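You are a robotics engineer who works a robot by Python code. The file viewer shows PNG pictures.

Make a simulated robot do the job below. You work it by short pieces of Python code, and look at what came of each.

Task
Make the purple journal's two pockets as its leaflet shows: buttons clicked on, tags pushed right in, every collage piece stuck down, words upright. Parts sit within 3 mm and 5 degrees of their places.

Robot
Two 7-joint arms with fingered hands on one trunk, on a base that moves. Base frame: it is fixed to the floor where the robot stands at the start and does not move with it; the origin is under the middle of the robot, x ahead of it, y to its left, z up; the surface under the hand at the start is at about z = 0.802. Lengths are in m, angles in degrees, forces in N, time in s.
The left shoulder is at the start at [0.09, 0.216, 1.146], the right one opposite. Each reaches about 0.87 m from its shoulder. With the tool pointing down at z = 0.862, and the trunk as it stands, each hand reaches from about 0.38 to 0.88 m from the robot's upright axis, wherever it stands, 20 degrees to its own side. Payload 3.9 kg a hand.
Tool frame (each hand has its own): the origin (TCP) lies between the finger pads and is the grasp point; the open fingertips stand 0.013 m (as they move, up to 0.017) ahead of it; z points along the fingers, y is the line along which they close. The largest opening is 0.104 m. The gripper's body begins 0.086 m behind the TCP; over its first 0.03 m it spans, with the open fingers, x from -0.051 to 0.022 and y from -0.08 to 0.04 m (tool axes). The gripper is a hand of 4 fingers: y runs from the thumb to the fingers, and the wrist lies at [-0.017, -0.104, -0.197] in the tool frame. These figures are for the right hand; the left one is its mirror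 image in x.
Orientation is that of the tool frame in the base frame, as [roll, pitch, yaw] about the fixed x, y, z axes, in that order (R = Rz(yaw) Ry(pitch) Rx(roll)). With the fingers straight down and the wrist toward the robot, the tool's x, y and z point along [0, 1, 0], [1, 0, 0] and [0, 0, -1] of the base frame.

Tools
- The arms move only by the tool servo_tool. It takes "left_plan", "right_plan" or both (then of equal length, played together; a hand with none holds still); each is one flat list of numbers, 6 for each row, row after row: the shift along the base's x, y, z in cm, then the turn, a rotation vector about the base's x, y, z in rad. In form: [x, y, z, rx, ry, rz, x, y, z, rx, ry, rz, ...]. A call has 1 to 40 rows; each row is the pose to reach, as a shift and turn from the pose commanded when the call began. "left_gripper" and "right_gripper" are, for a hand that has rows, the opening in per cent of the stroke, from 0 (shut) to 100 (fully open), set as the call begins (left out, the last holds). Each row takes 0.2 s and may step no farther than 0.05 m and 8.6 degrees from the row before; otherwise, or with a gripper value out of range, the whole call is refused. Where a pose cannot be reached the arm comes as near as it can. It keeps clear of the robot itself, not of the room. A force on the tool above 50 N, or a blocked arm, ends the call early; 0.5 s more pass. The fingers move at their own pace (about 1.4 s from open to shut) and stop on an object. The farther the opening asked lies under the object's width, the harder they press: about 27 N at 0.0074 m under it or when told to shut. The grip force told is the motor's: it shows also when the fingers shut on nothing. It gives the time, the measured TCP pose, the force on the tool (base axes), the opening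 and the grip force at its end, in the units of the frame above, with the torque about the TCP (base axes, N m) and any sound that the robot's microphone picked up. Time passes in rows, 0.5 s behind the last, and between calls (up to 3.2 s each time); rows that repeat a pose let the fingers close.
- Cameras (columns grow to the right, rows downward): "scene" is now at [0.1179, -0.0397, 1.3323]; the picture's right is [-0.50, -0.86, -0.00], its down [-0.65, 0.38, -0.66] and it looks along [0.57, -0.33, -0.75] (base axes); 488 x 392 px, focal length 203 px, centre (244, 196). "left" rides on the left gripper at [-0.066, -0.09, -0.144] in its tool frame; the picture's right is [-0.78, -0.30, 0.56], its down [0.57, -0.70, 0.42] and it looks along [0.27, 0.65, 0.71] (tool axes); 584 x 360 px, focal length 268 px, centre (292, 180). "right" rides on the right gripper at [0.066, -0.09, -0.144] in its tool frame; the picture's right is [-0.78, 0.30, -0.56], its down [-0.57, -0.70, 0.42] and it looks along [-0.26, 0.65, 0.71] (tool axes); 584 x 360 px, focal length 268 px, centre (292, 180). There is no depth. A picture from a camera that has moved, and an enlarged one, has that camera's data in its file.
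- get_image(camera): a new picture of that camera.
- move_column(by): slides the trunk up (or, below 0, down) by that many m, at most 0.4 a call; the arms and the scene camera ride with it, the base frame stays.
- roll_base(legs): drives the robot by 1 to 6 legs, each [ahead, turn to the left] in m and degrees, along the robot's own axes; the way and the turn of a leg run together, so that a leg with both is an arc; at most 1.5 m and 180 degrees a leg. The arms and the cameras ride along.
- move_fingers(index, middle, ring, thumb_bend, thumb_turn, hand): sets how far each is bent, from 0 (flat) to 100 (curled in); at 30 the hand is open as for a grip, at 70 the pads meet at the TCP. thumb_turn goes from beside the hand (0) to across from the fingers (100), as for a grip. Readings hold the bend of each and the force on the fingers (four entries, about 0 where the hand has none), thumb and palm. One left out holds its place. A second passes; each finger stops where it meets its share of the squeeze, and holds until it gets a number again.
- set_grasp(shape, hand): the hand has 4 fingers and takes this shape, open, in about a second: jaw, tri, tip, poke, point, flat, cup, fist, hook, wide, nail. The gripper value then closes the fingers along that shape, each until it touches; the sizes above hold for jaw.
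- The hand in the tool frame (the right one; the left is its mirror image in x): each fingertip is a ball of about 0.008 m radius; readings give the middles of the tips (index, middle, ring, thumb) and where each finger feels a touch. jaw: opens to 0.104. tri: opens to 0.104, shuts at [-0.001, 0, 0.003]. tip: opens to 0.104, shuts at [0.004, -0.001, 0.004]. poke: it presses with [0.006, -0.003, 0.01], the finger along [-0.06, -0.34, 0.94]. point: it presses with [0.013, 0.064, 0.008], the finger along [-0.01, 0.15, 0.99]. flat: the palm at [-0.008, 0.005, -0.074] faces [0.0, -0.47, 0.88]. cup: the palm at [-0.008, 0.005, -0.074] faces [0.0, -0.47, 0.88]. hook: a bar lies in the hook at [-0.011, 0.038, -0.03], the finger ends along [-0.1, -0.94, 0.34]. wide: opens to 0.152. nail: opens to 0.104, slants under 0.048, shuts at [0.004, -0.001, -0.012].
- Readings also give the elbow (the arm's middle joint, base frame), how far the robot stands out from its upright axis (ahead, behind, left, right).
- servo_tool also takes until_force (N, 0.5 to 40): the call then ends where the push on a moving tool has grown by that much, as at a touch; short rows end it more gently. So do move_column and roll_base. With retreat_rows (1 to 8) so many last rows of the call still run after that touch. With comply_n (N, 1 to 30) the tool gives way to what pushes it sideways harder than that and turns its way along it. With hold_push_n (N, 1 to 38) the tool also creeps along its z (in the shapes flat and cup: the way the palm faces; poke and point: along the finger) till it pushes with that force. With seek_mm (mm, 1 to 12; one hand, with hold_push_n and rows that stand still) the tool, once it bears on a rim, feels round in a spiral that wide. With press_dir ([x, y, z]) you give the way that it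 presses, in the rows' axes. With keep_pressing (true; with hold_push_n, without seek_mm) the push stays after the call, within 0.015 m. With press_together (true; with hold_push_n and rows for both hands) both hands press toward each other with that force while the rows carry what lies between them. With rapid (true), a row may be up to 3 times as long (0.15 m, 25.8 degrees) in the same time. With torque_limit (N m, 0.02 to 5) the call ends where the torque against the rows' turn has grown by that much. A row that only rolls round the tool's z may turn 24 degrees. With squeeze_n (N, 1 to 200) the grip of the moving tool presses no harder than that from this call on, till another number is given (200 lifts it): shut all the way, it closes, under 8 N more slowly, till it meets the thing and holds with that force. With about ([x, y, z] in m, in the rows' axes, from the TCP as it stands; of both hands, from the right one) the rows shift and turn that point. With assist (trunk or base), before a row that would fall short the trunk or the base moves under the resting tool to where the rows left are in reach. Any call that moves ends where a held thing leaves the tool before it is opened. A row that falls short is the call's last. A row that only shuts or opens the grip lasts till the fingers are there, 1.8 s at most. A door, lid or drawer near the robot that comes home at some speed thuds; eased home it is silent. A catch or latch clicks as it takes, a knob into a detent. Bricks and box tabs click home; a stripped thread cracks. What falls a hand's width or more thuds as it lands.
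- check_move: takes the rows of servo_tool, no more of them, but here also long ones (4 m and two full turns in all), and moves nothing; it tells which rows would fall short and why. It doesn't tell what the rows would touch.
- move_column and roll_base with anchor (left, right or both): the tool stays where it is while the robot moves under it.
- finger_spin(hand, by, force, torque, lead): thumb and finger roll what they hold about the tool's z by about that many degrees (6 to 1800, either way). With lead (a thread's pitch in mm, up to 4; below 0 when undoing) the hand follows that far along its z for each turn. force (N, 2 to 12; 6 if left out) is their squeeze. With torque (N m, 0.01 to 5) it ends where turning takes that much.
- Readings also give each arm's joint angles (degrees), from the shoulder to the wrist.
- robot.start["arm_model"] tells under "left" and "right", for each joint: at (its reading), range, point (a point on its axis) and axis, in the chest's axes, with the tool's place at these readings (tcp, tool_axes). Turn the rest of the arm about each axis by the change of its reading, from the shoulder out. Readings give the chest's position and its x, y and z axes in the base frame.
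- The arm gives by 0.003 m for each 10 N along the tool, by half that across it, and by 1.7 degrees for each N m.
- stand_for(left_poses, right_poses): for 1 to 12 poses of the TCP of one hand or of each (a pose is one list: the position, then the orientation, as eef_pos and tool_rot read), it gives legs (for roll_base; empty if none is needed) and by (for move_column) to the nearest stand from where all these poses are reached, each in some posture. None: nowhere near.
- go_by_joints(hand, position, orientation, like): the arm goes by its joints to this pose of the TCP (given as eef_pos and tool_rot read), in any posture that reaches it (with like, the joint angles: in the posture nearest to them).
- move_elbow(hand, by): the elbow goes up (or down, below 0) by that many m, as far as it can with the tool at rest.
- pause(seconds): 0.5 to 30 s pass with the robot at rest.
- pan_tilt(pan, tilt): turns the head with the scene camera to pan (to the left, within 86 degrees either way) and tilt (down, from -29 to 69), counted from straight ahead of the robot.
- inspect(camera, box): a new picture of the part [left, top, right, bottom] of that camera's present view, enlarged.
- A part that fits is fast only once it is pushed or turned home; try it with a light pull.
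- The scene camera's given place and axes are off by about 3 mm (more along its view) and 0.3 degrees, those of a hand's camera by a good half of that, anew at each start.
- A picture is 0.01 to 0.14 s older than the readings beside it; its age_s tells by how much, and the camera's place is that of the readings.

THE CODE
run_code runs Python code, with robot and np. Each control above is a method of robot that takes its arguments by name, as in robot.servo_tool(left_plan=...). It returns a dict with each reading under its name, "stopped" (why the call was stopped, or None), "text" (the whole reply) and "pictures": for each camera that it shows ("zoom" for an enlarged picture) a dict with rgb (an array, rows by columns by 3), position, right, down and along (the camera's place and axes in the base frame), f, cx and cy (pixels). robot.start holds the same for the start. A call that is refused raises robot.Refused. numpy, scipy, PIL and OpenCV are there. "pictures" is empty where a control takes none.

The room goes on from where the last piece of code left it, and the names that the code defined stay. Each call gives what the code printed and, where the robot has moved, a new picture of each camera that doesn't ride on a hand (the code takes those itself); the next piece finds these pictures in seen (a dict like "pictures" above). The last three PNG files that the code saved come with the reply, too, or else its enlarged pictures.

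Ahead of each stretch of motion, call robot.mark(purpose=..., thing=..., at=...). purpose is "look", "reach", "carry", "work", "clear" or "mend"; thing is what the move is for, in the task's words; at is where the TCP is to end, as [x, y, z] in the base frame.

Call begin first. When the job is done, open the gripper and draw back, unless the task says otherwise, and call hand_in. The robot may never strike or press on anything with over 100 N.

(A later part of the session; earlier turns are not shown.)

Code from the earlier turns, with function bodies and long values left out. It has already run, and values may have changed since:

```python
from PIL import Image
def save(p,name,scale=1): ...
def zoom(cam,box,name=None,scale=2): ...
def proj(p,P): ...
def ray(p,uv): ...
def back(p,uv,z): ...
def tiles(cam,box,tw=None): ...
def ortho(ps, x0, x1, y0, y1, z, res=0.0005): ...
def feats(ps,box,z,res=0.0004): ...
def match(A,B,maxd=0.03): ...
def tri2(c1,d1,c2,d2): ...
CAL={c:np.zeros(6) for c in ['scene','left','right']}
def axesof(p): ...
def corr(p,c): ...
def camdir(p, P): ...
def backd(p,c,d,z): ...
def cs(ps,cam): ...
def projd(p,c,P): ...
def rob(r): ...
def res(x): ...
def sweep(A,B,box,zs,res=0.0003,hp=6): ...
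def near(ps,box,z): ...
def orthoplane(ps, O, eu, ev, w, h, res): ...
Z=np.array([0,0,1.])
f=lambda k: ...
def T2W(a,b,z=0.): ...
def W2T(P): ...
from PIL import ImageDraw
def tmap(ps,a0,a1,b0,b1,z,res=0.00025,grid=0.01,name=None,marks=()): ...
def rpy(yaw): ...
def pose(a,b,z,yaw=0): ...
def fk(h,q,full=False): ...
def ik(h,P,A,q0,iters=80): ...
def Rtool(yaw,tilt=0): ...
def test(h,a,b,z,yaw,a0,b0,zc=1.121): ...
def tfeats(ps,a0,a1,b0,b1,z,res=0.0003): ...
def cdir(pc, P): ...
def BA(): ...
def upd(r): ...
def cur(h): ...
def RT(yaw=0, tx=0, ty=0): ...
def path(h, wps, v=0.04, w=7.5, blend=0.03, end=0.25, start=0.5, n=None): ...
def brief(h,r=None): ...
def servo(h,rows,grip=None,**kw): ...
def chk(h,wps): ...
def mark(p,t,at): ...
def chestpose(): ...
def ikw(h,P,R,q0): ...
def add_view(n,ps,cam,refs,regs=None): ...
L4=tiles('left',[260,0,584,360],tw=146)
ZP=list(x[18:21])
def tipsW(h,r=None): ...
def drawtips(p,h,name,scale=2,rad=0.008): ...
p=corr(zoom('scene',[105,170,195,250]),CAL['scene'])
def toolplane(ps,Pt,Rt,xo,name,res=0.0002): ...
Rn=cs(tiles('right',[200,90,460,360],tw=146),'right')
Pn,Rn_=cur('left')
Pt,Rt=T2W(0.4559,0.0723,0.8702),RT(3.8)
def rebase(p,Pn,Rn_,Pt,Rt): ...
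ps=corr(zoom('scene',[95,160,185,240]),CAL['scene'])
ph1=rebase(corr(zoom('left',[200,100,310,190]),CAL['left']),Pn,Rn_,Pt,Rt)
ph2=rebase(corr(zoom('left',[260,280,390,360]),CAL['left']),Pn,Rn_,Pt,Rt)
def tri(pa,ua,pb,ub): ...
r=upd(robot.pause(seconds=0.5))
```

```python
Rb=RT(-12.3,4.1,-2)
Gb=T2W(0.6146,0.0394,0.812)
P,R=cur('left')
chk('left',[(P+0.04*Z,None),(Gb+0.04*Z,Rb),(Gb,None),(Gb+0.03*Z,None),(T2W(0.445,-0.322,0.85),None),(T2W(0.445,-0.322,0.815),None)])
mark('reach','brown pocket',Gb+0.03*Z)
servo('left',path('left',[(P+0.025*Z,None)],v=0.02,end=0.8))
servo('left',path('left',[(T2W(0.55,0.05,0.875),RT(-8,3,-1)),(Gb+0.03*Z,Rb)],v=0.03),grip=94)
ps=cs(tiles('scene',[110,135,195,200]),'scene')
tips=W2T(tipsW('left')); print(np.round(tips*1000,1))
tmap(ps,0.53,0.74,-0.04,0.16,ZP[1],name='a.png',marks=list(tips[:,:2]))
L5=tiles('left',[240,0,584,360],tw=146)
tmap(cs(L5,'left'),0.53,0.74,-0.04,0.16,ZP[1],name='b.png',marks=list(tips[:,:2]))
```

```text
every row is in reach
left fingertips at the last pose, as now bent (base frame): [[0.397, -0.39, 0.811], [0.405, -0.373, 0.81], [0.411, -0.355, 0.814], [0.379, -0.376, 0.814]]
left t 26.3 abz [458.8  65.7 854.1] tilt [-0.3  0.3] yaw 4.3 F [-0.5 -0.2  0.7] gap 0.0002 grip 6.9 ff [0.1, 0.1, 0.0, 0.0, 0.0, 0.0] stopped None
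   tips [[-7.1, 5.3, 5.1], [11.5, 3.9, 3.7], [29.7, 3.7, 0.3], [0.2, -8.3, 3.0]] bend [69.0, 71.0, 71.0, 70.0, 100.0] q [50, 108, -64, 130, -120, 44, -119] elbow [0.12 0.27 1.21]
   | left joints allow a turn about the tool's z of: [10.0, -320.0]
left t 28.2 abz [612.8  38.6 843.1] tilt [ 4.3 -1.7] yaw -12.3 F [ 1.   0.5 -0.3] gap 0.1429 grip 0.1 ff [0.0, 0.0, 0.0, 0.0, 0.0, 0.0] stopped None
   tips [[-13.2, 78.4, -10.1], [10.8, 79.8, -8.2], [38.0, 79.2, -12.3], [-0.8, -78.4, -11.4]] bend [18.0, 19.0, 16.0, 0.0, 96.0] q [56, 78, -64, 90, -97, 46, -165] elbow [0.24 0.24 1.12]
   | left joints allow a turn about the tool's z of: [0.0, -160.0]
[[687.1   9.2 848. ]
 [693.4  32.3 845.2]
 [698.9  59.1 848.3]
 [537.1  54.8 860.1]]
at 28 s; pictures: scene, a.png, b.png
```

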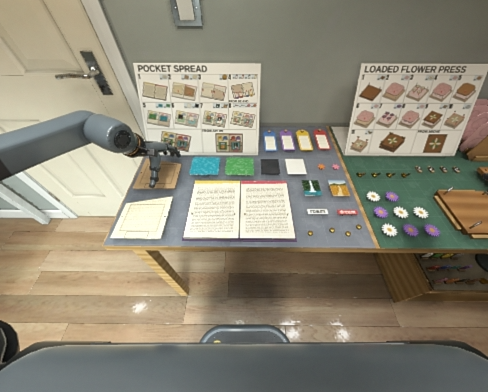

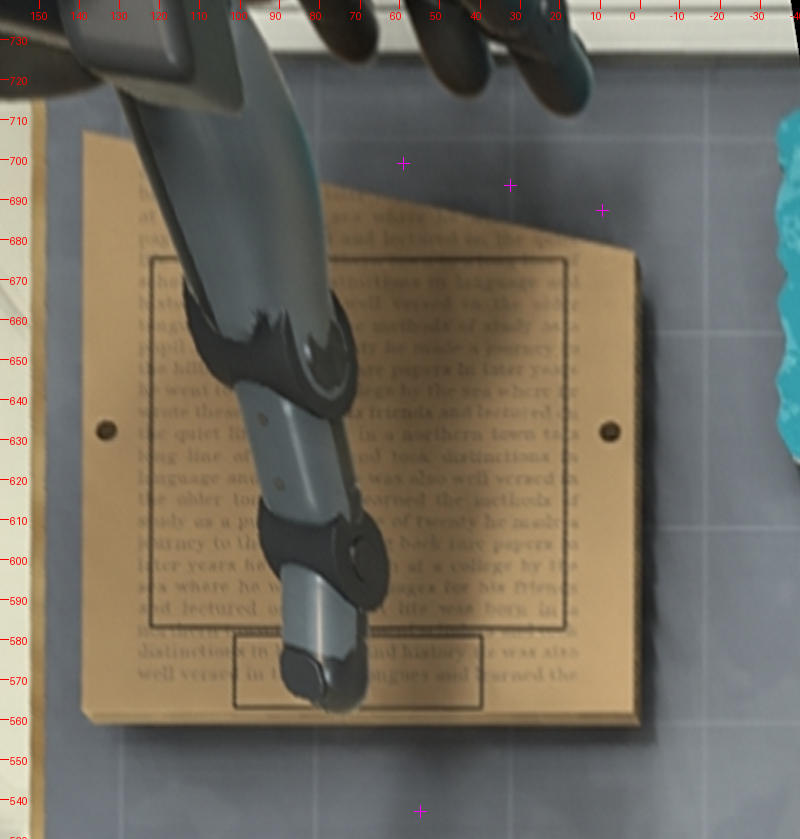

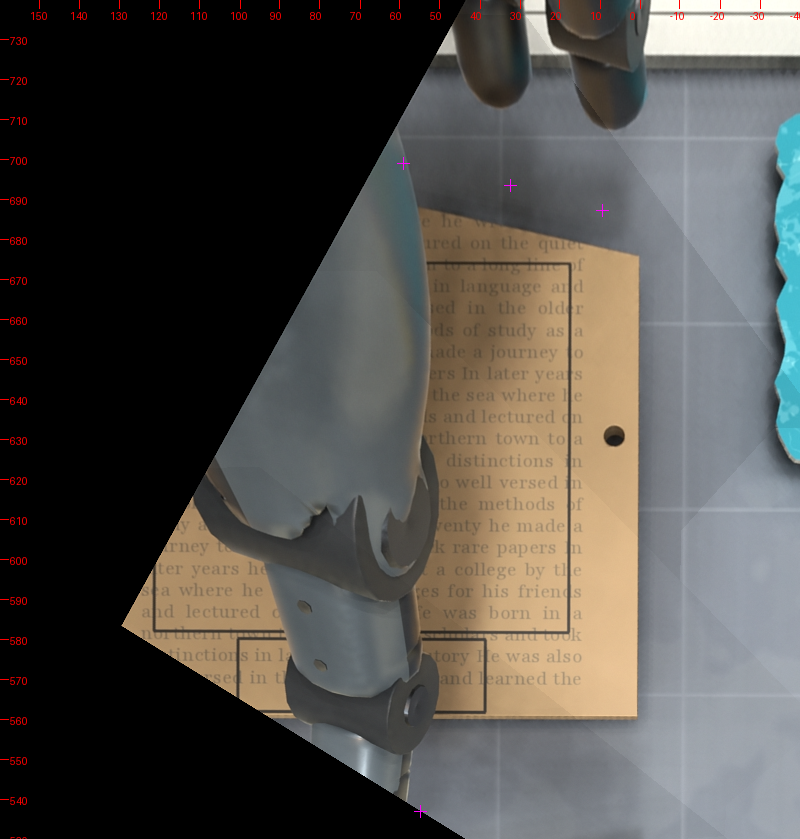

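```python
mark('reach','brown pocket',Gb)
servo('left',path('left',[(Gb,Rb)],v=0.012,end=0.2),until_force=3)
print(np.round(W2T(tipsW('left'))*1000,1))
r=upd(robot.move_fingers(thumb_bend=42,hand='left')); brief('left',r)
print(np.round(W2T(tipsW('left'))*1000,1))
drawtips(corr(zoom('scene',[120,140,200,204]),CAL['scene']),'left','a.png')
drawtips(corr(zoom('left',[200,100,310,190]),CAL['left']),'left','b.png')
drawtips(corr(zoom('left',[260,280,390,360]),CAL['left']),'left','c.png')
```

```text
left t 30.0 abz [614.2  40.2 810.8] tilt [ 4.3 -1.7] yaw -12.2 F [0.1 0.5 0.1] gap 0.1429 grip 0.0 ff [0.0, 0.1, 0.1, 0.1, 0.1, 0.1] stopped None
   tips [[-13.2, 78.4, -10.1], [10.8, 79.8, -8.2], [38.0, 79.2, -12.3], [-0.8, -78.4, -11.4]] bend [18.0, 19.0, 16.0, 0.0, 96.0] q [55, 76, -67, 87, -97, 42, -165] elbow [0.24 0.24 1.11]
   | left joints allow a turn about the tool's z of: [0.0, -160.0]
[[688.6  10.9 815.7]
 [694.8  34.  812.9]
 [700.3  60.8 816. ]
 [538.5  56.3 827.8]]
left t 31.3 abz [614.   40.4 811.2] tilt [ 4.2 -1.7] yaw -12.3 F [-0.3  0.1  0.4] gap 0.1345 grip 0.1 ff [0.0, 0.1, 0.0, 0.0, 0.0, 0.0] stopped None
   tips [[-13.2, 78.4, -10.1], [10.8, 79.8, -8.2], [38.0, 79.2, -12.3], [-1.7, -71.3, -3.1]] bend [18.0, 19.0, 16.0, 21.0, 96.0] q [55, 76, -67, 88, -98, 42, -165] elbow [0.24 0.24 1.11]
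[[688.4  11.  816.3]
 [694.7  34.1 813.4]
 [700.2  60.9 816.5]
 [544.4  54.  819.3]]
at 31 s; pictures: scene, a.png, b.png, c.png
```

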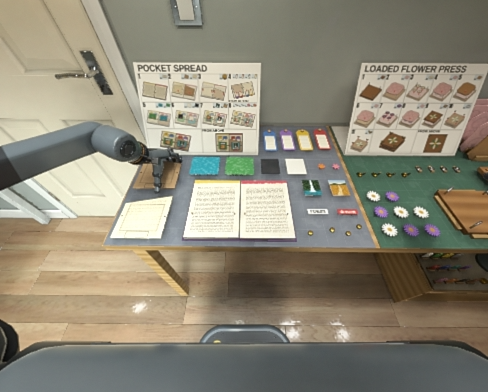

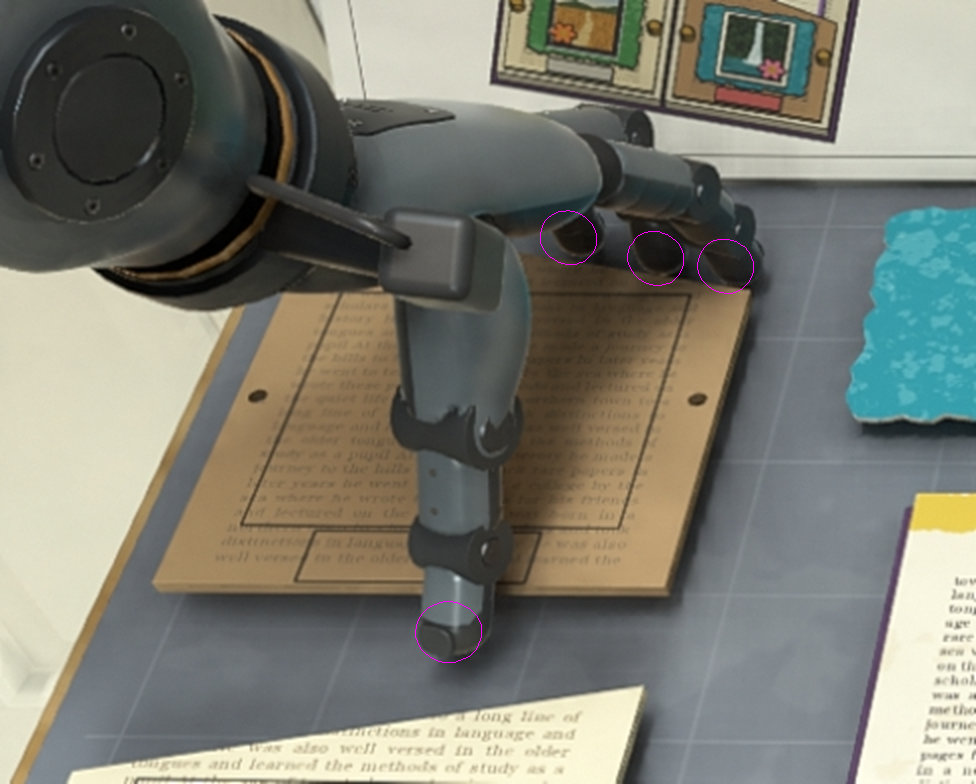

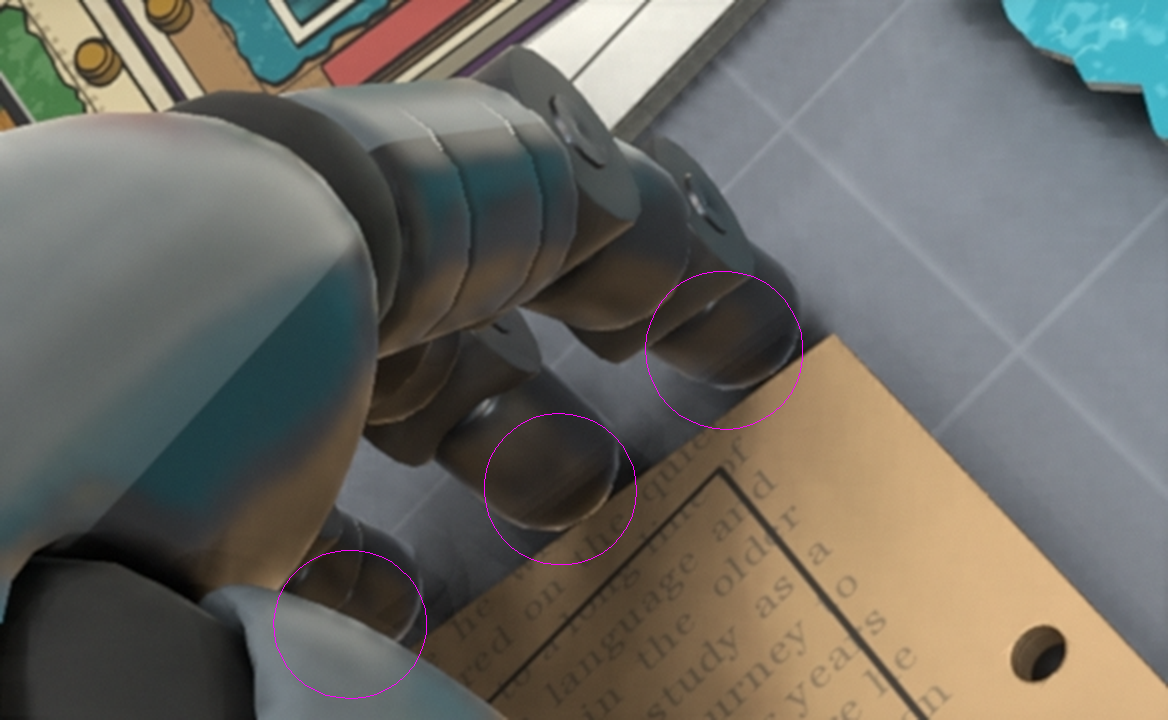

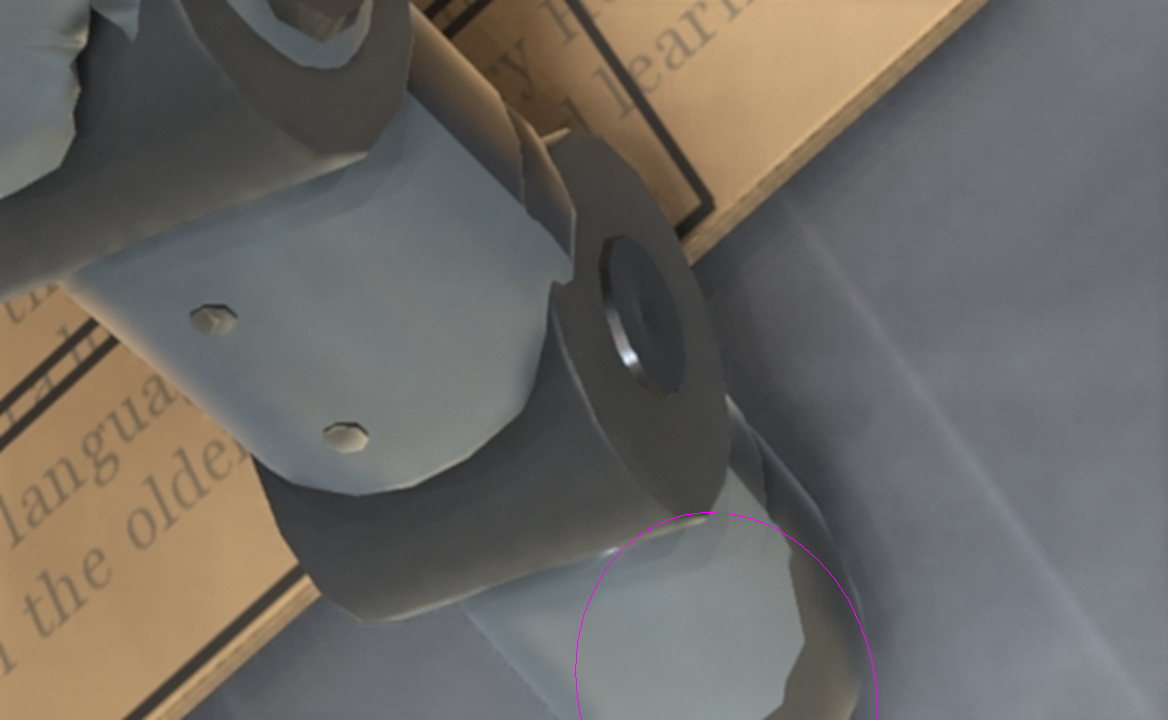

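```python
r=upd(robot.pause(seconds=1.0)); brief('left',r)
print(np.round(W2T(tipsW('left'))*1000,1))
drawtips(corr(zoom('scene',[120,140,200,204]),CAL['scene']),'left','a.png')
drawtips(corr(zoom('left',[200,100,310,190]),CAL['left']),'left','b.png')
drawtips(corr(zoom('left',[260,280,390,360]),CAL['left']),'left','c.png')
```

```text
left t 32.3 abz [614.   40.3 811.2] tilt [ 4.2 -1.7] yaw -12.3 F [-0.3 -0.5  0.4] gap 0.127 grip 0.1 ff [0.0, 0.0, 0.0, 0.0, 0.0, 0.1] stopped None
   tips [[-13.2, 78.4, -10.1], [10.8, 79.8, -8.2], [38.0, 79.2, -12.3], [-1.5, -63.0, -0.2]] bend [18.0, 19.0, 16.0, 26.0, 96.0] q [55, 76, -67, 88, -98, 42, -165] elbow [0.24 0.24 1.11]
[[688.4  10.9 816.3]
 [694.7  34.  813.4]
 [700.2  60.8 816.5]
 [552.3  52.3 815.8]]
at 32 s; pictures: scene, a.png, b.png, c.png
```

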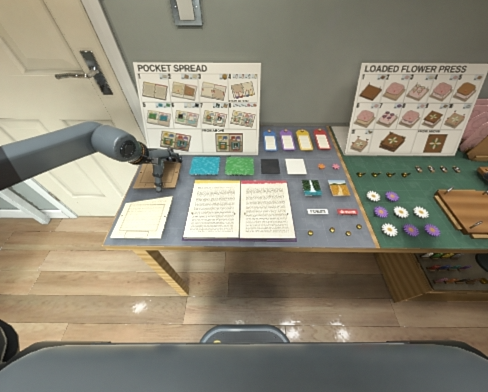

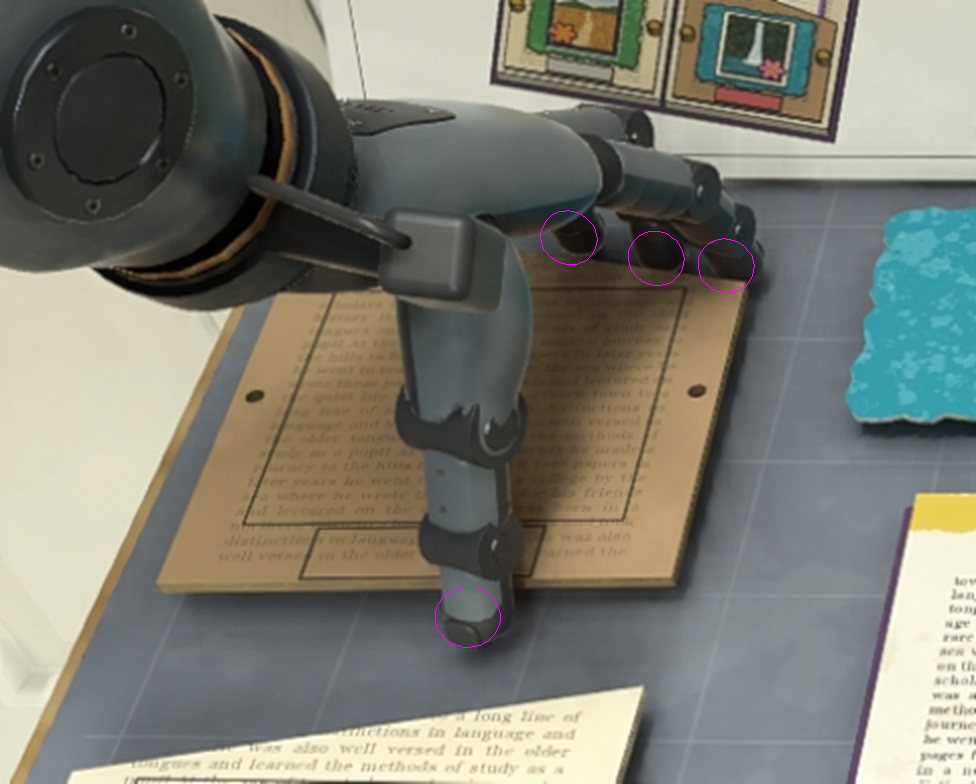

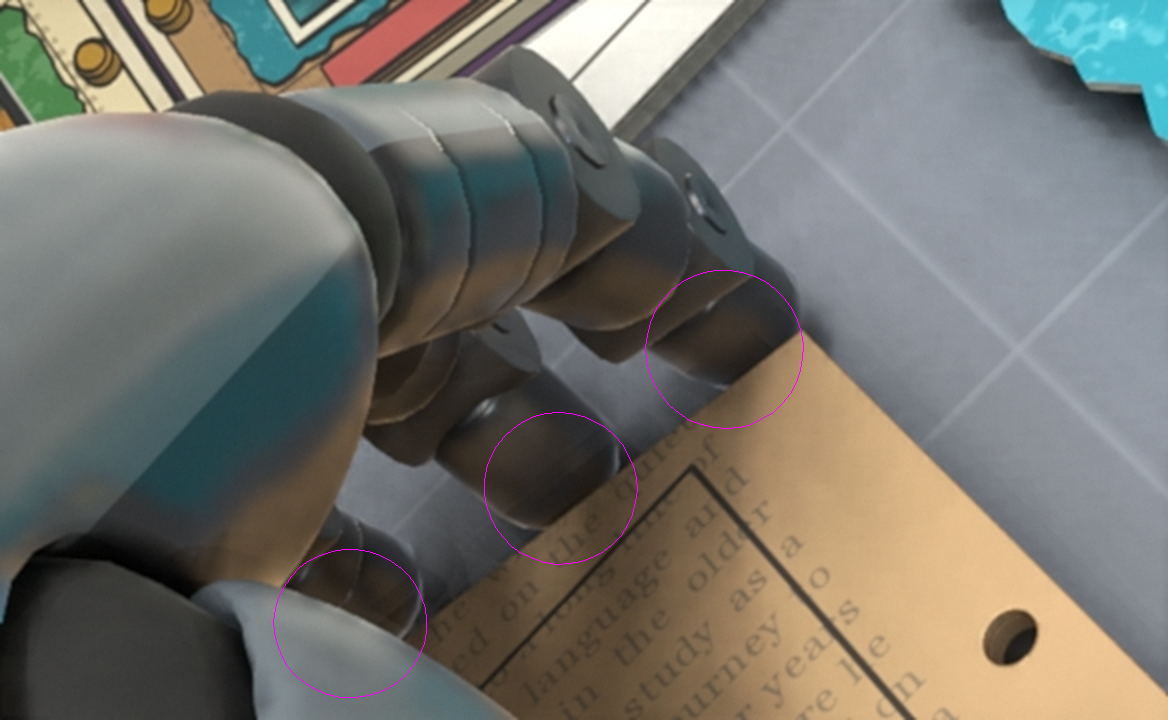

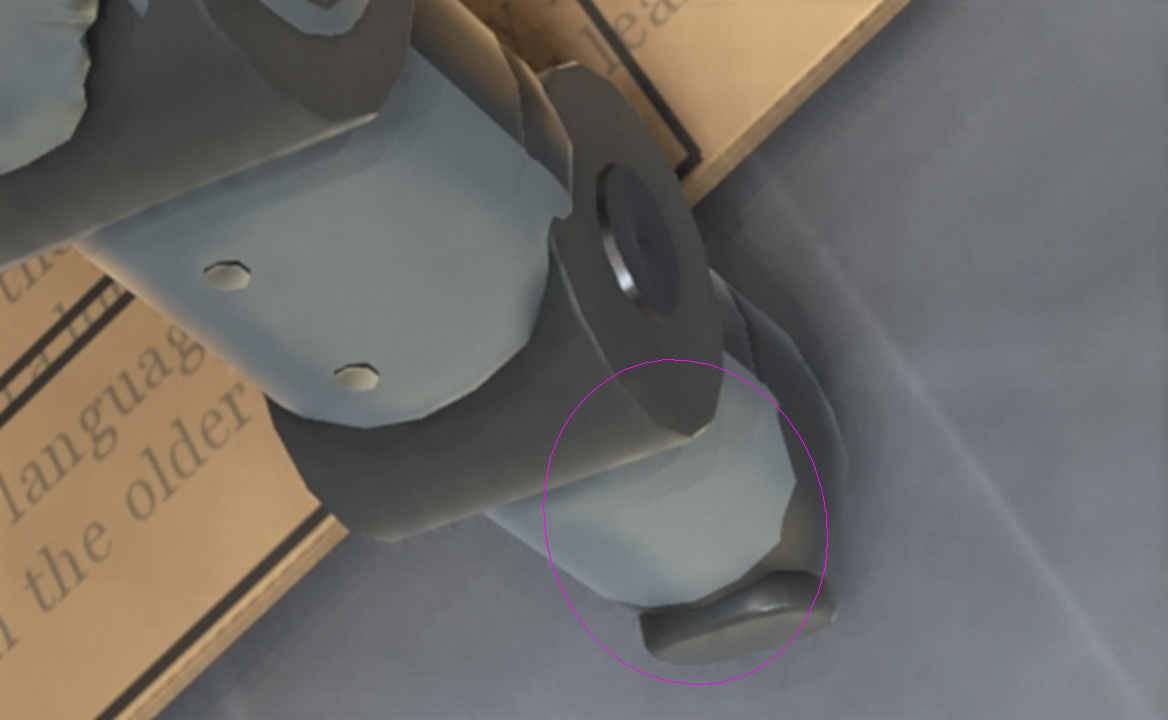

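```python
r=upd(robot.pause(seconds=1.5)); brief('left',r)
print(np.round(W2T(tipsW('left'))*1000,1))
drawtips(corr(zoom('scene',[120,140,200,204]),CAL['scene']),'left','a.png')
drawtips(corr(zoom('left',[200,100,310,190]),CAL['left']),'left','b.png')
drawtips(corr(zoom('left',[260,280,390,360]),CAL['left']),'left','c.png')
```

```text
left t 33.8 abz [614.   40.3 811.2] tilt [ 4.2 -1.7] yaw -12.3 F [-0.5  0.1 -0.3] gap 0.1281 grip 0.1 ff [0.2, 0.0, 0.1, 0.0, 0.1, 0.0] stopped None
   tips [[-13.2, 78.4, -10.1], [10.8, 79.8, -8.2], [38.0, 79.2, -12.3], [-2.8, -64.4, 0.4]] bend [18.0, 19.0, 16.0, 8.0, 96.0] q [55, 76, -67, 88, -98, 42, -165] elbow [0.24 0.24 1.11]
[[688.4  10.9 816.3]
 [694.7  34.  813.4]
 [700.2  60.8 816.5]
 [550.7  51.3 815.4]]
at 34 s; pictures: scene, a.png, b.png, c.png
```

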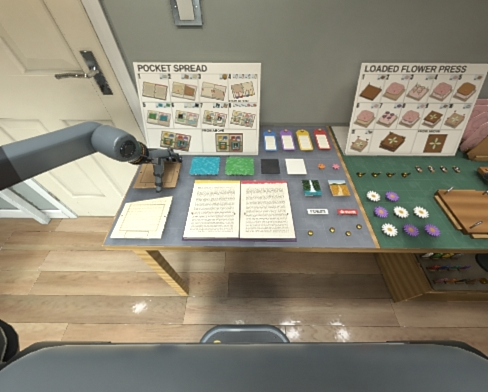

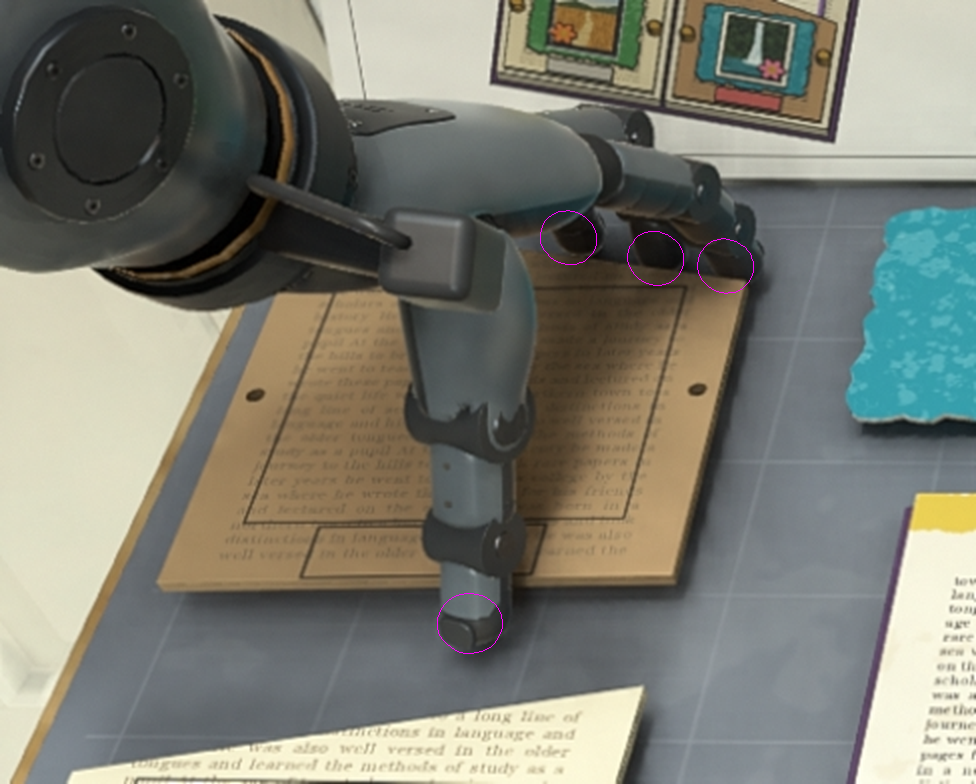

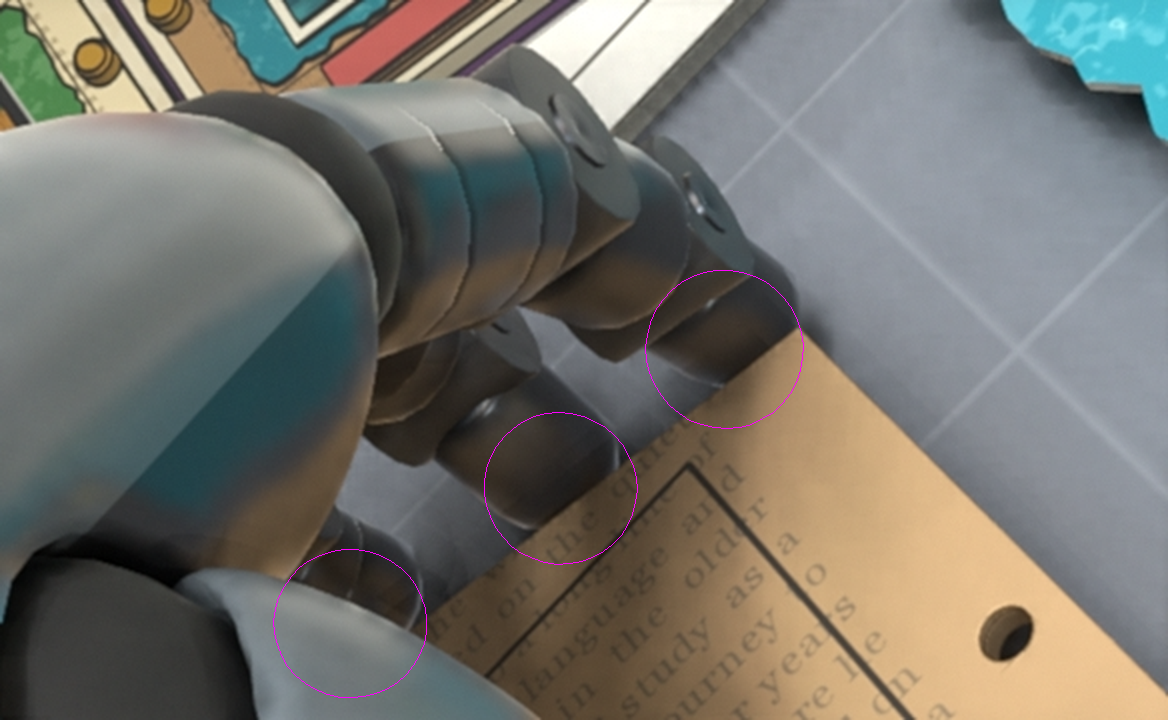

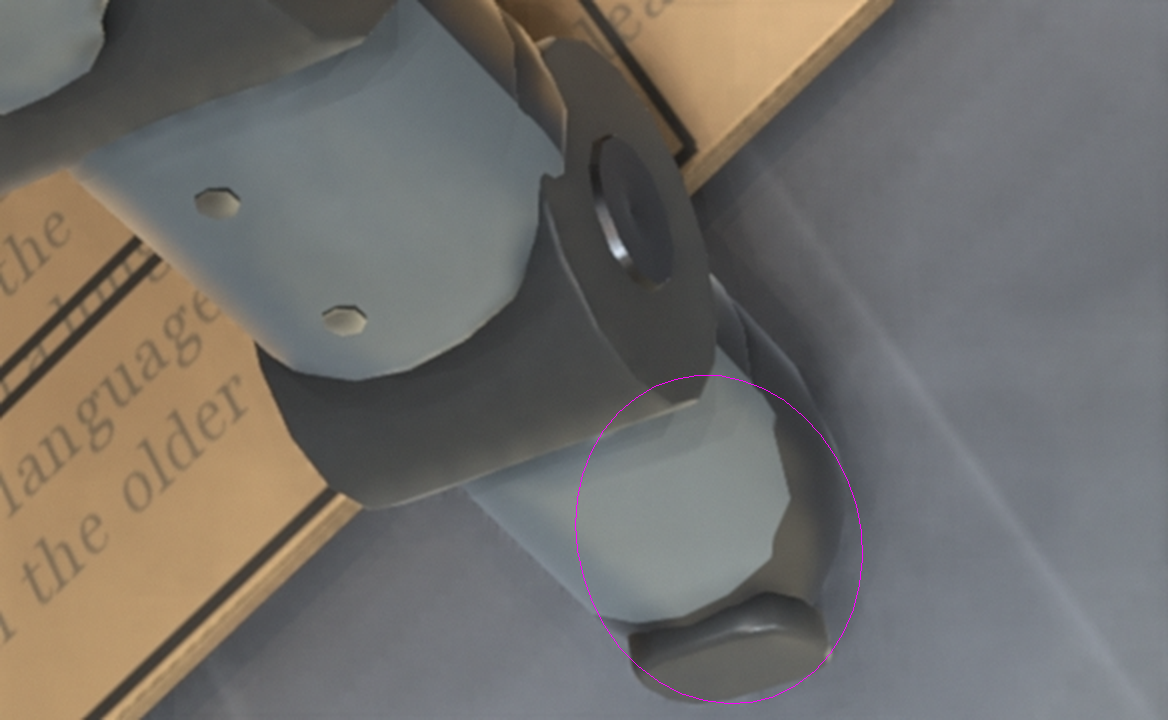

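```python
r=upd(robot.pause(seconds=1.5)); brief('left',r); print(r['text'])
print(np.round(W2T(tipsW('left'))*1000,1))
drawtips(corr(zoom('scene',[120,140,200,204]),CAL['scene']),'left','a.png')
drawtips(corr(zoom('left',[260,280,390,360]),CAL['left']),'left','c.png')
```

```text
left t 35.3 abz [614.   40.3 811.2] tilt [ 4.2 -1.7] yaw -12.3 F [-0.2 -0.2 -0.1] gap 0.1256 grip 0.1 ff [0.0, 0.0, 0.0, 0.1, 0.1, 0.0] stopped None
   tips [[-13.2, 78.4, -10.1], [10.8, 79.8, -8.2], [38.0, 79.2, -12.3], [-1.5, -62.6, 0.7]] bend [18.0, 19.0, 16.0, 24.0, 96.0] q [55, 76, -67, 88, -98, 42, -165] elbow [0.24 0.24 1.11]
t: 35.3
left_eef_pos: [0.6136, -0.0465, 0.8112]
left_tool_rot: [-176.0, 2.1, 69.7]
left_wrist_force: [-0.2, -0.2, -0.1]
left_mean force: [0.04, -0.08, -0.21]
left_torque: [0.01, 0.02, 0.0]
left_finger_gap: 0.1256
left_gripper_force: 0.1
left_shape: fingers
left_bend: [18.0, 19.0, 16.0, 24.0, 96.0]
left_finger forces: [0.0, 0.0, 0.0, 0.1, 0.1, 0.0]
left_fingertips: [[-0.0132, 0.0784, -0.0101], [0.0108, 0.0798, -0.0082], [0.038, 0.0792, -0.0123], [-0.0015, -0.0626, 0.0007]]
left_joint angles: [55.2, 75.6, -67.1, 87.5, -97.5, 41.9, -165.2]
left_elbow: [0.2745, 0.2022, 1.1146]
right_eef_pos: [0.2542, -0.7704, 1.0319]
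right_tool_rot: [-180.0, 0.0, 82.4]
right_wrist_force: [0.8, 0.2, -0.6]
right_mean force: [0.13, -0.01, 0.23]
right_torque: [-0.06, 0.0, 0.01]
right_finger_gap: 0.1035
right_gripper_force: 0.0
right_shape: jaw
right_bend: [30.0, 30.0, 30.0, 30.0, 98.0]
right_finger forces: [0.1, 0.0, 0.1, 0.0, 0.0, 0.1]
right_fingertips: [[0.0123, 0.059, 0.0025], [-0.0101, 0.0601, 0.0041], [-0.035, 0.0597, -0.0003], [-0.0004, -0.0602, 0.0014]]
right_joint angles: [-32.8, 58.1, 63.5, 133.4, 83.9, -90.6, 8.3]
right_elbow: [-0.1226, -0.6966, 1.0209]
trunk travel left (down, up): [-0.575, 0.365]
robot x, y, heading: [-0.0214, -0.2318, -7.7]
stands out: [0.705, 0.235, 0.535, 0.554]
chest position: [-0.0218, -0.2301, 1.1201]
chest axes: [[0.9912, -0.132, -0.0001], [0.132, 0.9912, 0.0], [0.0001, -0.0001, 1.0]]
head pan, tilt: [0.1, 51.9]
[[688.4  10.9 816.3]
 [694.7  34.  813.4]
 [700.2  60.8 816.5]
 [552.7  52.2 814.9]]
at 35 s; pictures: scene, a.png, c.png
```

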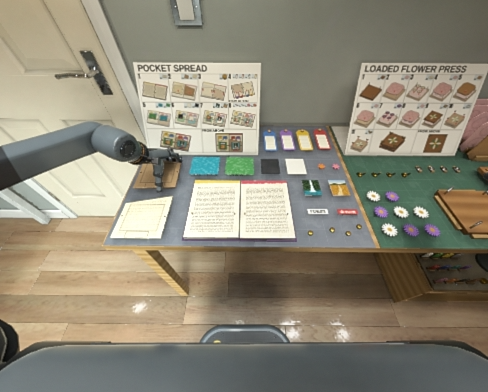

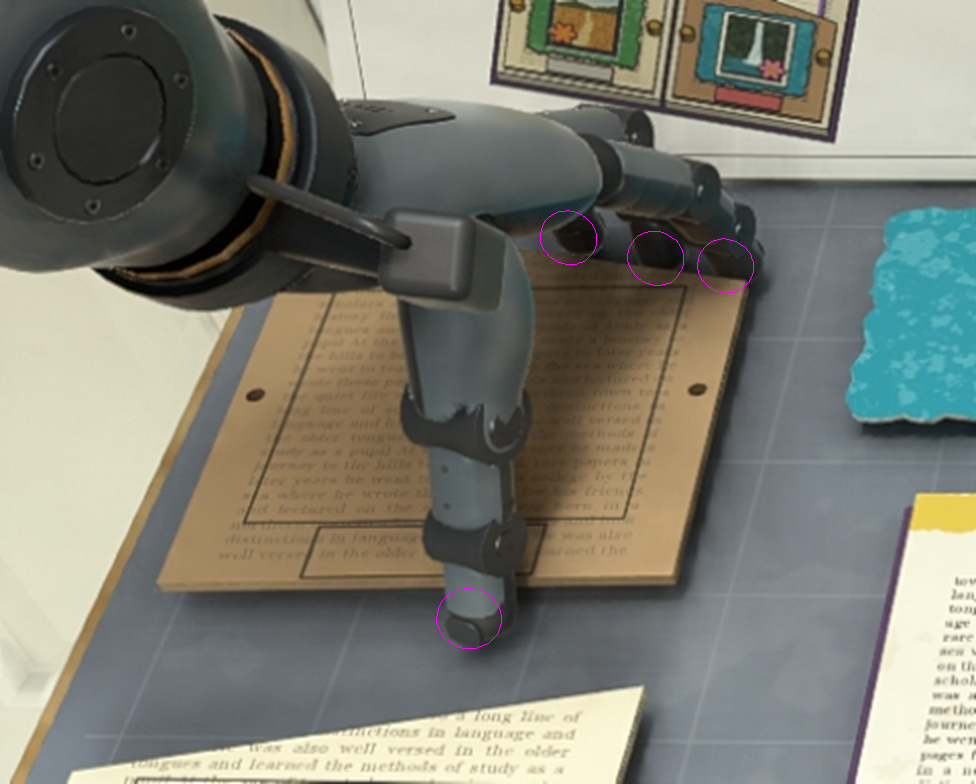

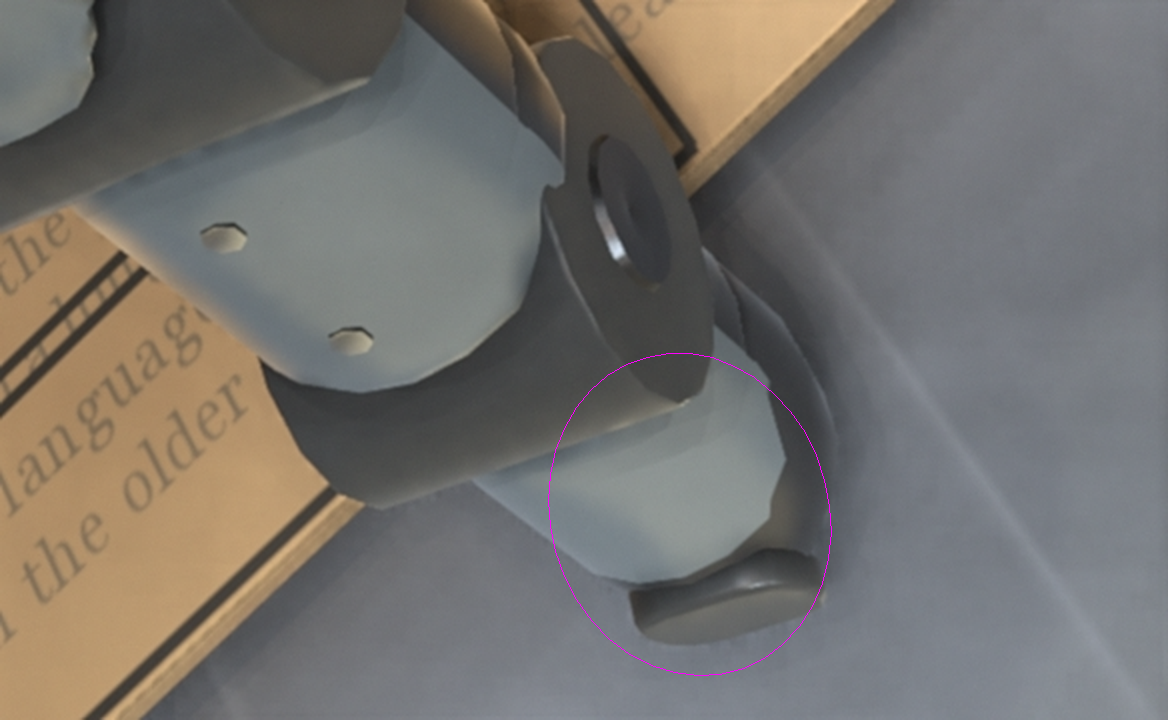

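```python
r=upd(robot.pause(seconds=2.0)); brief('left',r); print(r['left_mean force'])
print(np.round(W2T(tipsW('left'))*1000,1))
drawtips(corr(zoom('scene',[120,140,200,204]),CAL['scene']),'left','a.png')
drawtips(corr(zoom('left',[200,100,310,190]),CAL['left']),'left','b.png')
drawtips(corr(zoom('left',[260,280,390,360]),CAL['left']),'left','c.png')
```

```text
left t 37.3 abz [614.   40.3 811.2] tilt [ 4.2 -1.7] yaw -12.3 F [0.4 0.3 0.5] gap 0.1284 grip 0.1 ff [0.2, 0.0, 0.0, 0.1, 0.1, 0.1] stopped None
   tips [[-13.2, 78.4, -10.1], [10.8, 79.8, -8.2], [38.0, 79.2, -12.3], [-1.6, -64.4, 0.2]] bend [18.0, 19.0, 16.0, 21.0, 96.0] q [55, 76, -67, 88, -98, 42, -165] elbow [0.24 0.24 1.11]
[-0.17, -0.07, 0.06]
[[688.4  10.9 816.3]
 [694.7  34.  813.4]
 [700.2  60.8 816.5]
 [550.9  52.5 815.5]]
at 37 s; pictures: scene, a.png, b.png, c.png
```

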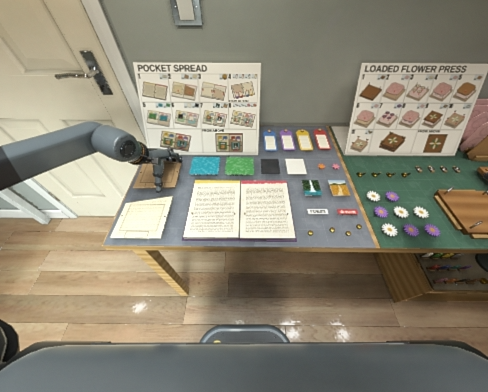

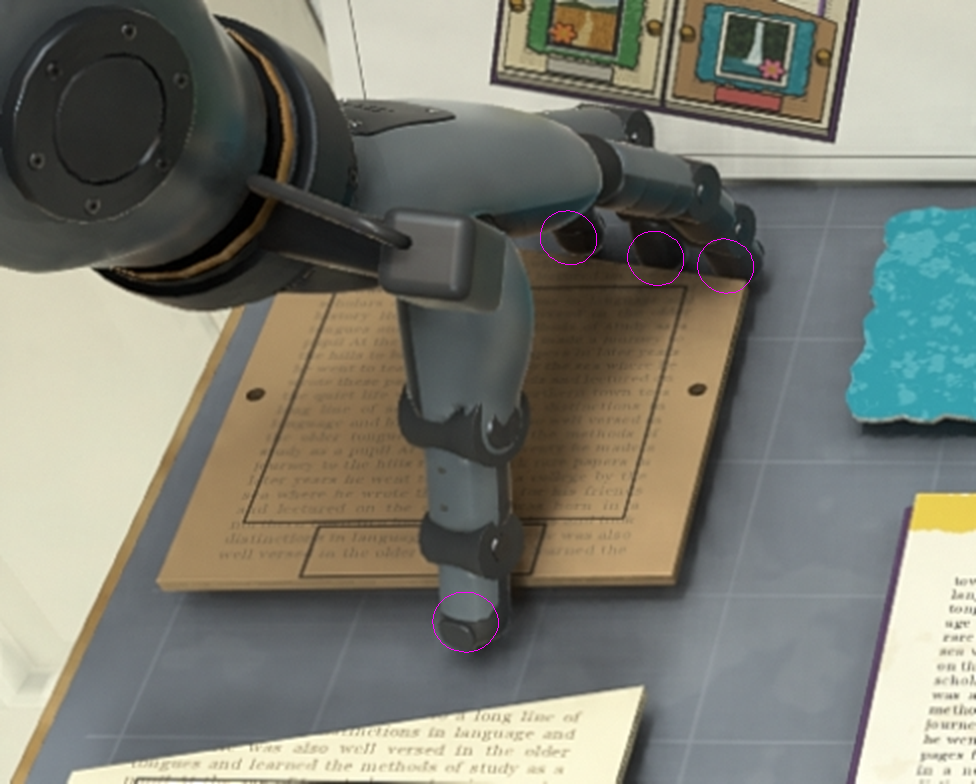

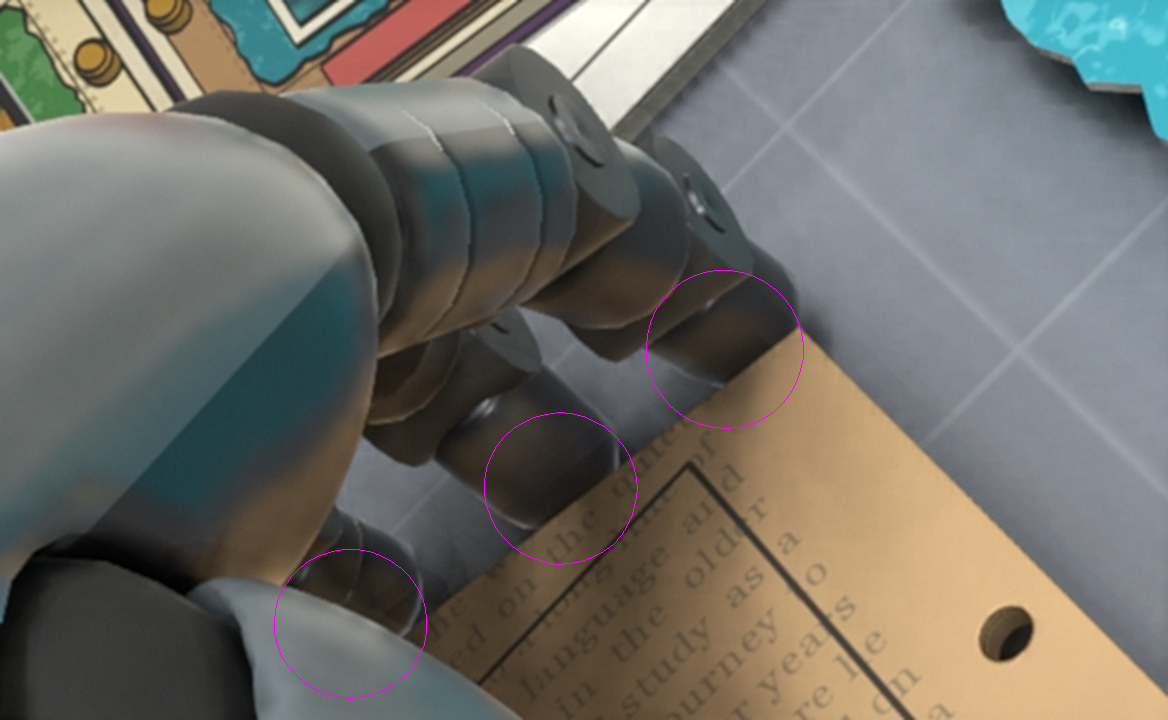

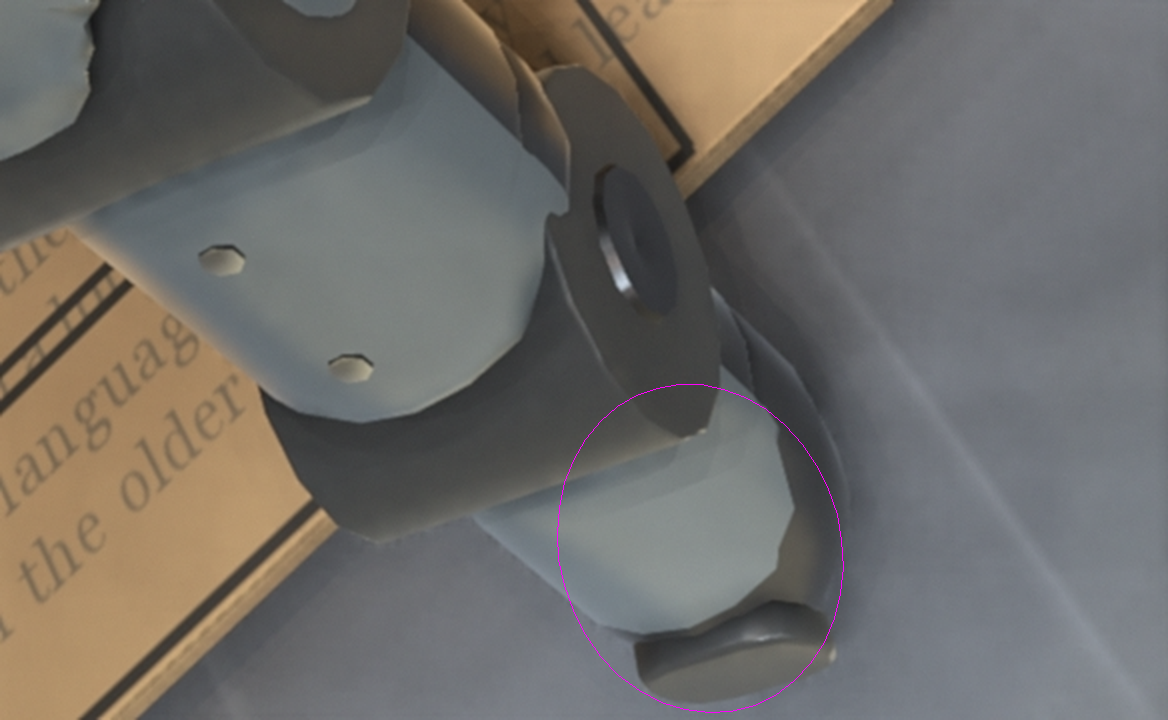

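```python
mark('reach','brown pocket',Gb)
servo('left',np.zeros((1,6)),squeeze_n=25)
r=upd(robot.move_fingers(thumb_bend=31,hand='left')); brief('left',r)
print(np.round(W2T(tipsW('left'))*1000,1))
drawtips(corr(zoom('scene',[120,140,200,204]),CAL['scene']),'left','a.png')
drawtips(corr(zoom('left',[200,100,310,190]),CAL['left']),'left','b.png')
drawtips(corr(zoom('left',[260,280,390,360]),CAL['left']),'left','c.png')
```

```text
left t 38.0 abz [614.   40.4 811.2] tilt [ 4.3 -1.7] yaw -12.2 F [-0.7  0.5  1.5] gap 0.1181 grip 11.9 ff [4.1, 4.8, 2.9, 0.1, 12.6, 0.0] stopped None
   tips [[-15.3, 83.9, -13.0], [11.1, 83.5, -11.1], [36.8, 81.9, -14.4], [-5.3, -49.1, 2.9]] bend [14.0, 16.0, 14.0, 43.0, 95.0] q [55, 76, -67, 88, -98, 42, -165] elbow [0.24 0.24 1.11]
   | left joints allow a turn about the tool's z of: [0.0, -160.0]
left t 39.1 abz [613.9  40.3 811.1] tilt [ 4.2 -1.7] yaw -12.3 F [ 0.6 -0.6 -0.2] gap 0.1332 grip 0.0 ff [0.1, 0.1, 0.0, 0.1, 0.1, 0.0] stopped None
   tips [[-15.1, 81.7, -13.6], [10.7, 83.7, -11.2], [36.8, 81.9, -14.4], [-4.0, -64.1, -0.5]] bend [14.0, 16.0, 14.0, 29.0, 95.0] q [55, 76, -67, 88, -98, 42, -165] elbow [0.24 0.24 1.11]
[[691.4   8.4 819.5]
 [698.6  33.1 816. ]
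 [702.6  59.1 818.4]
 [550.7  50.1 816.2]]
at 39 s; pictures: scene, a.png, b.png, c.png
```

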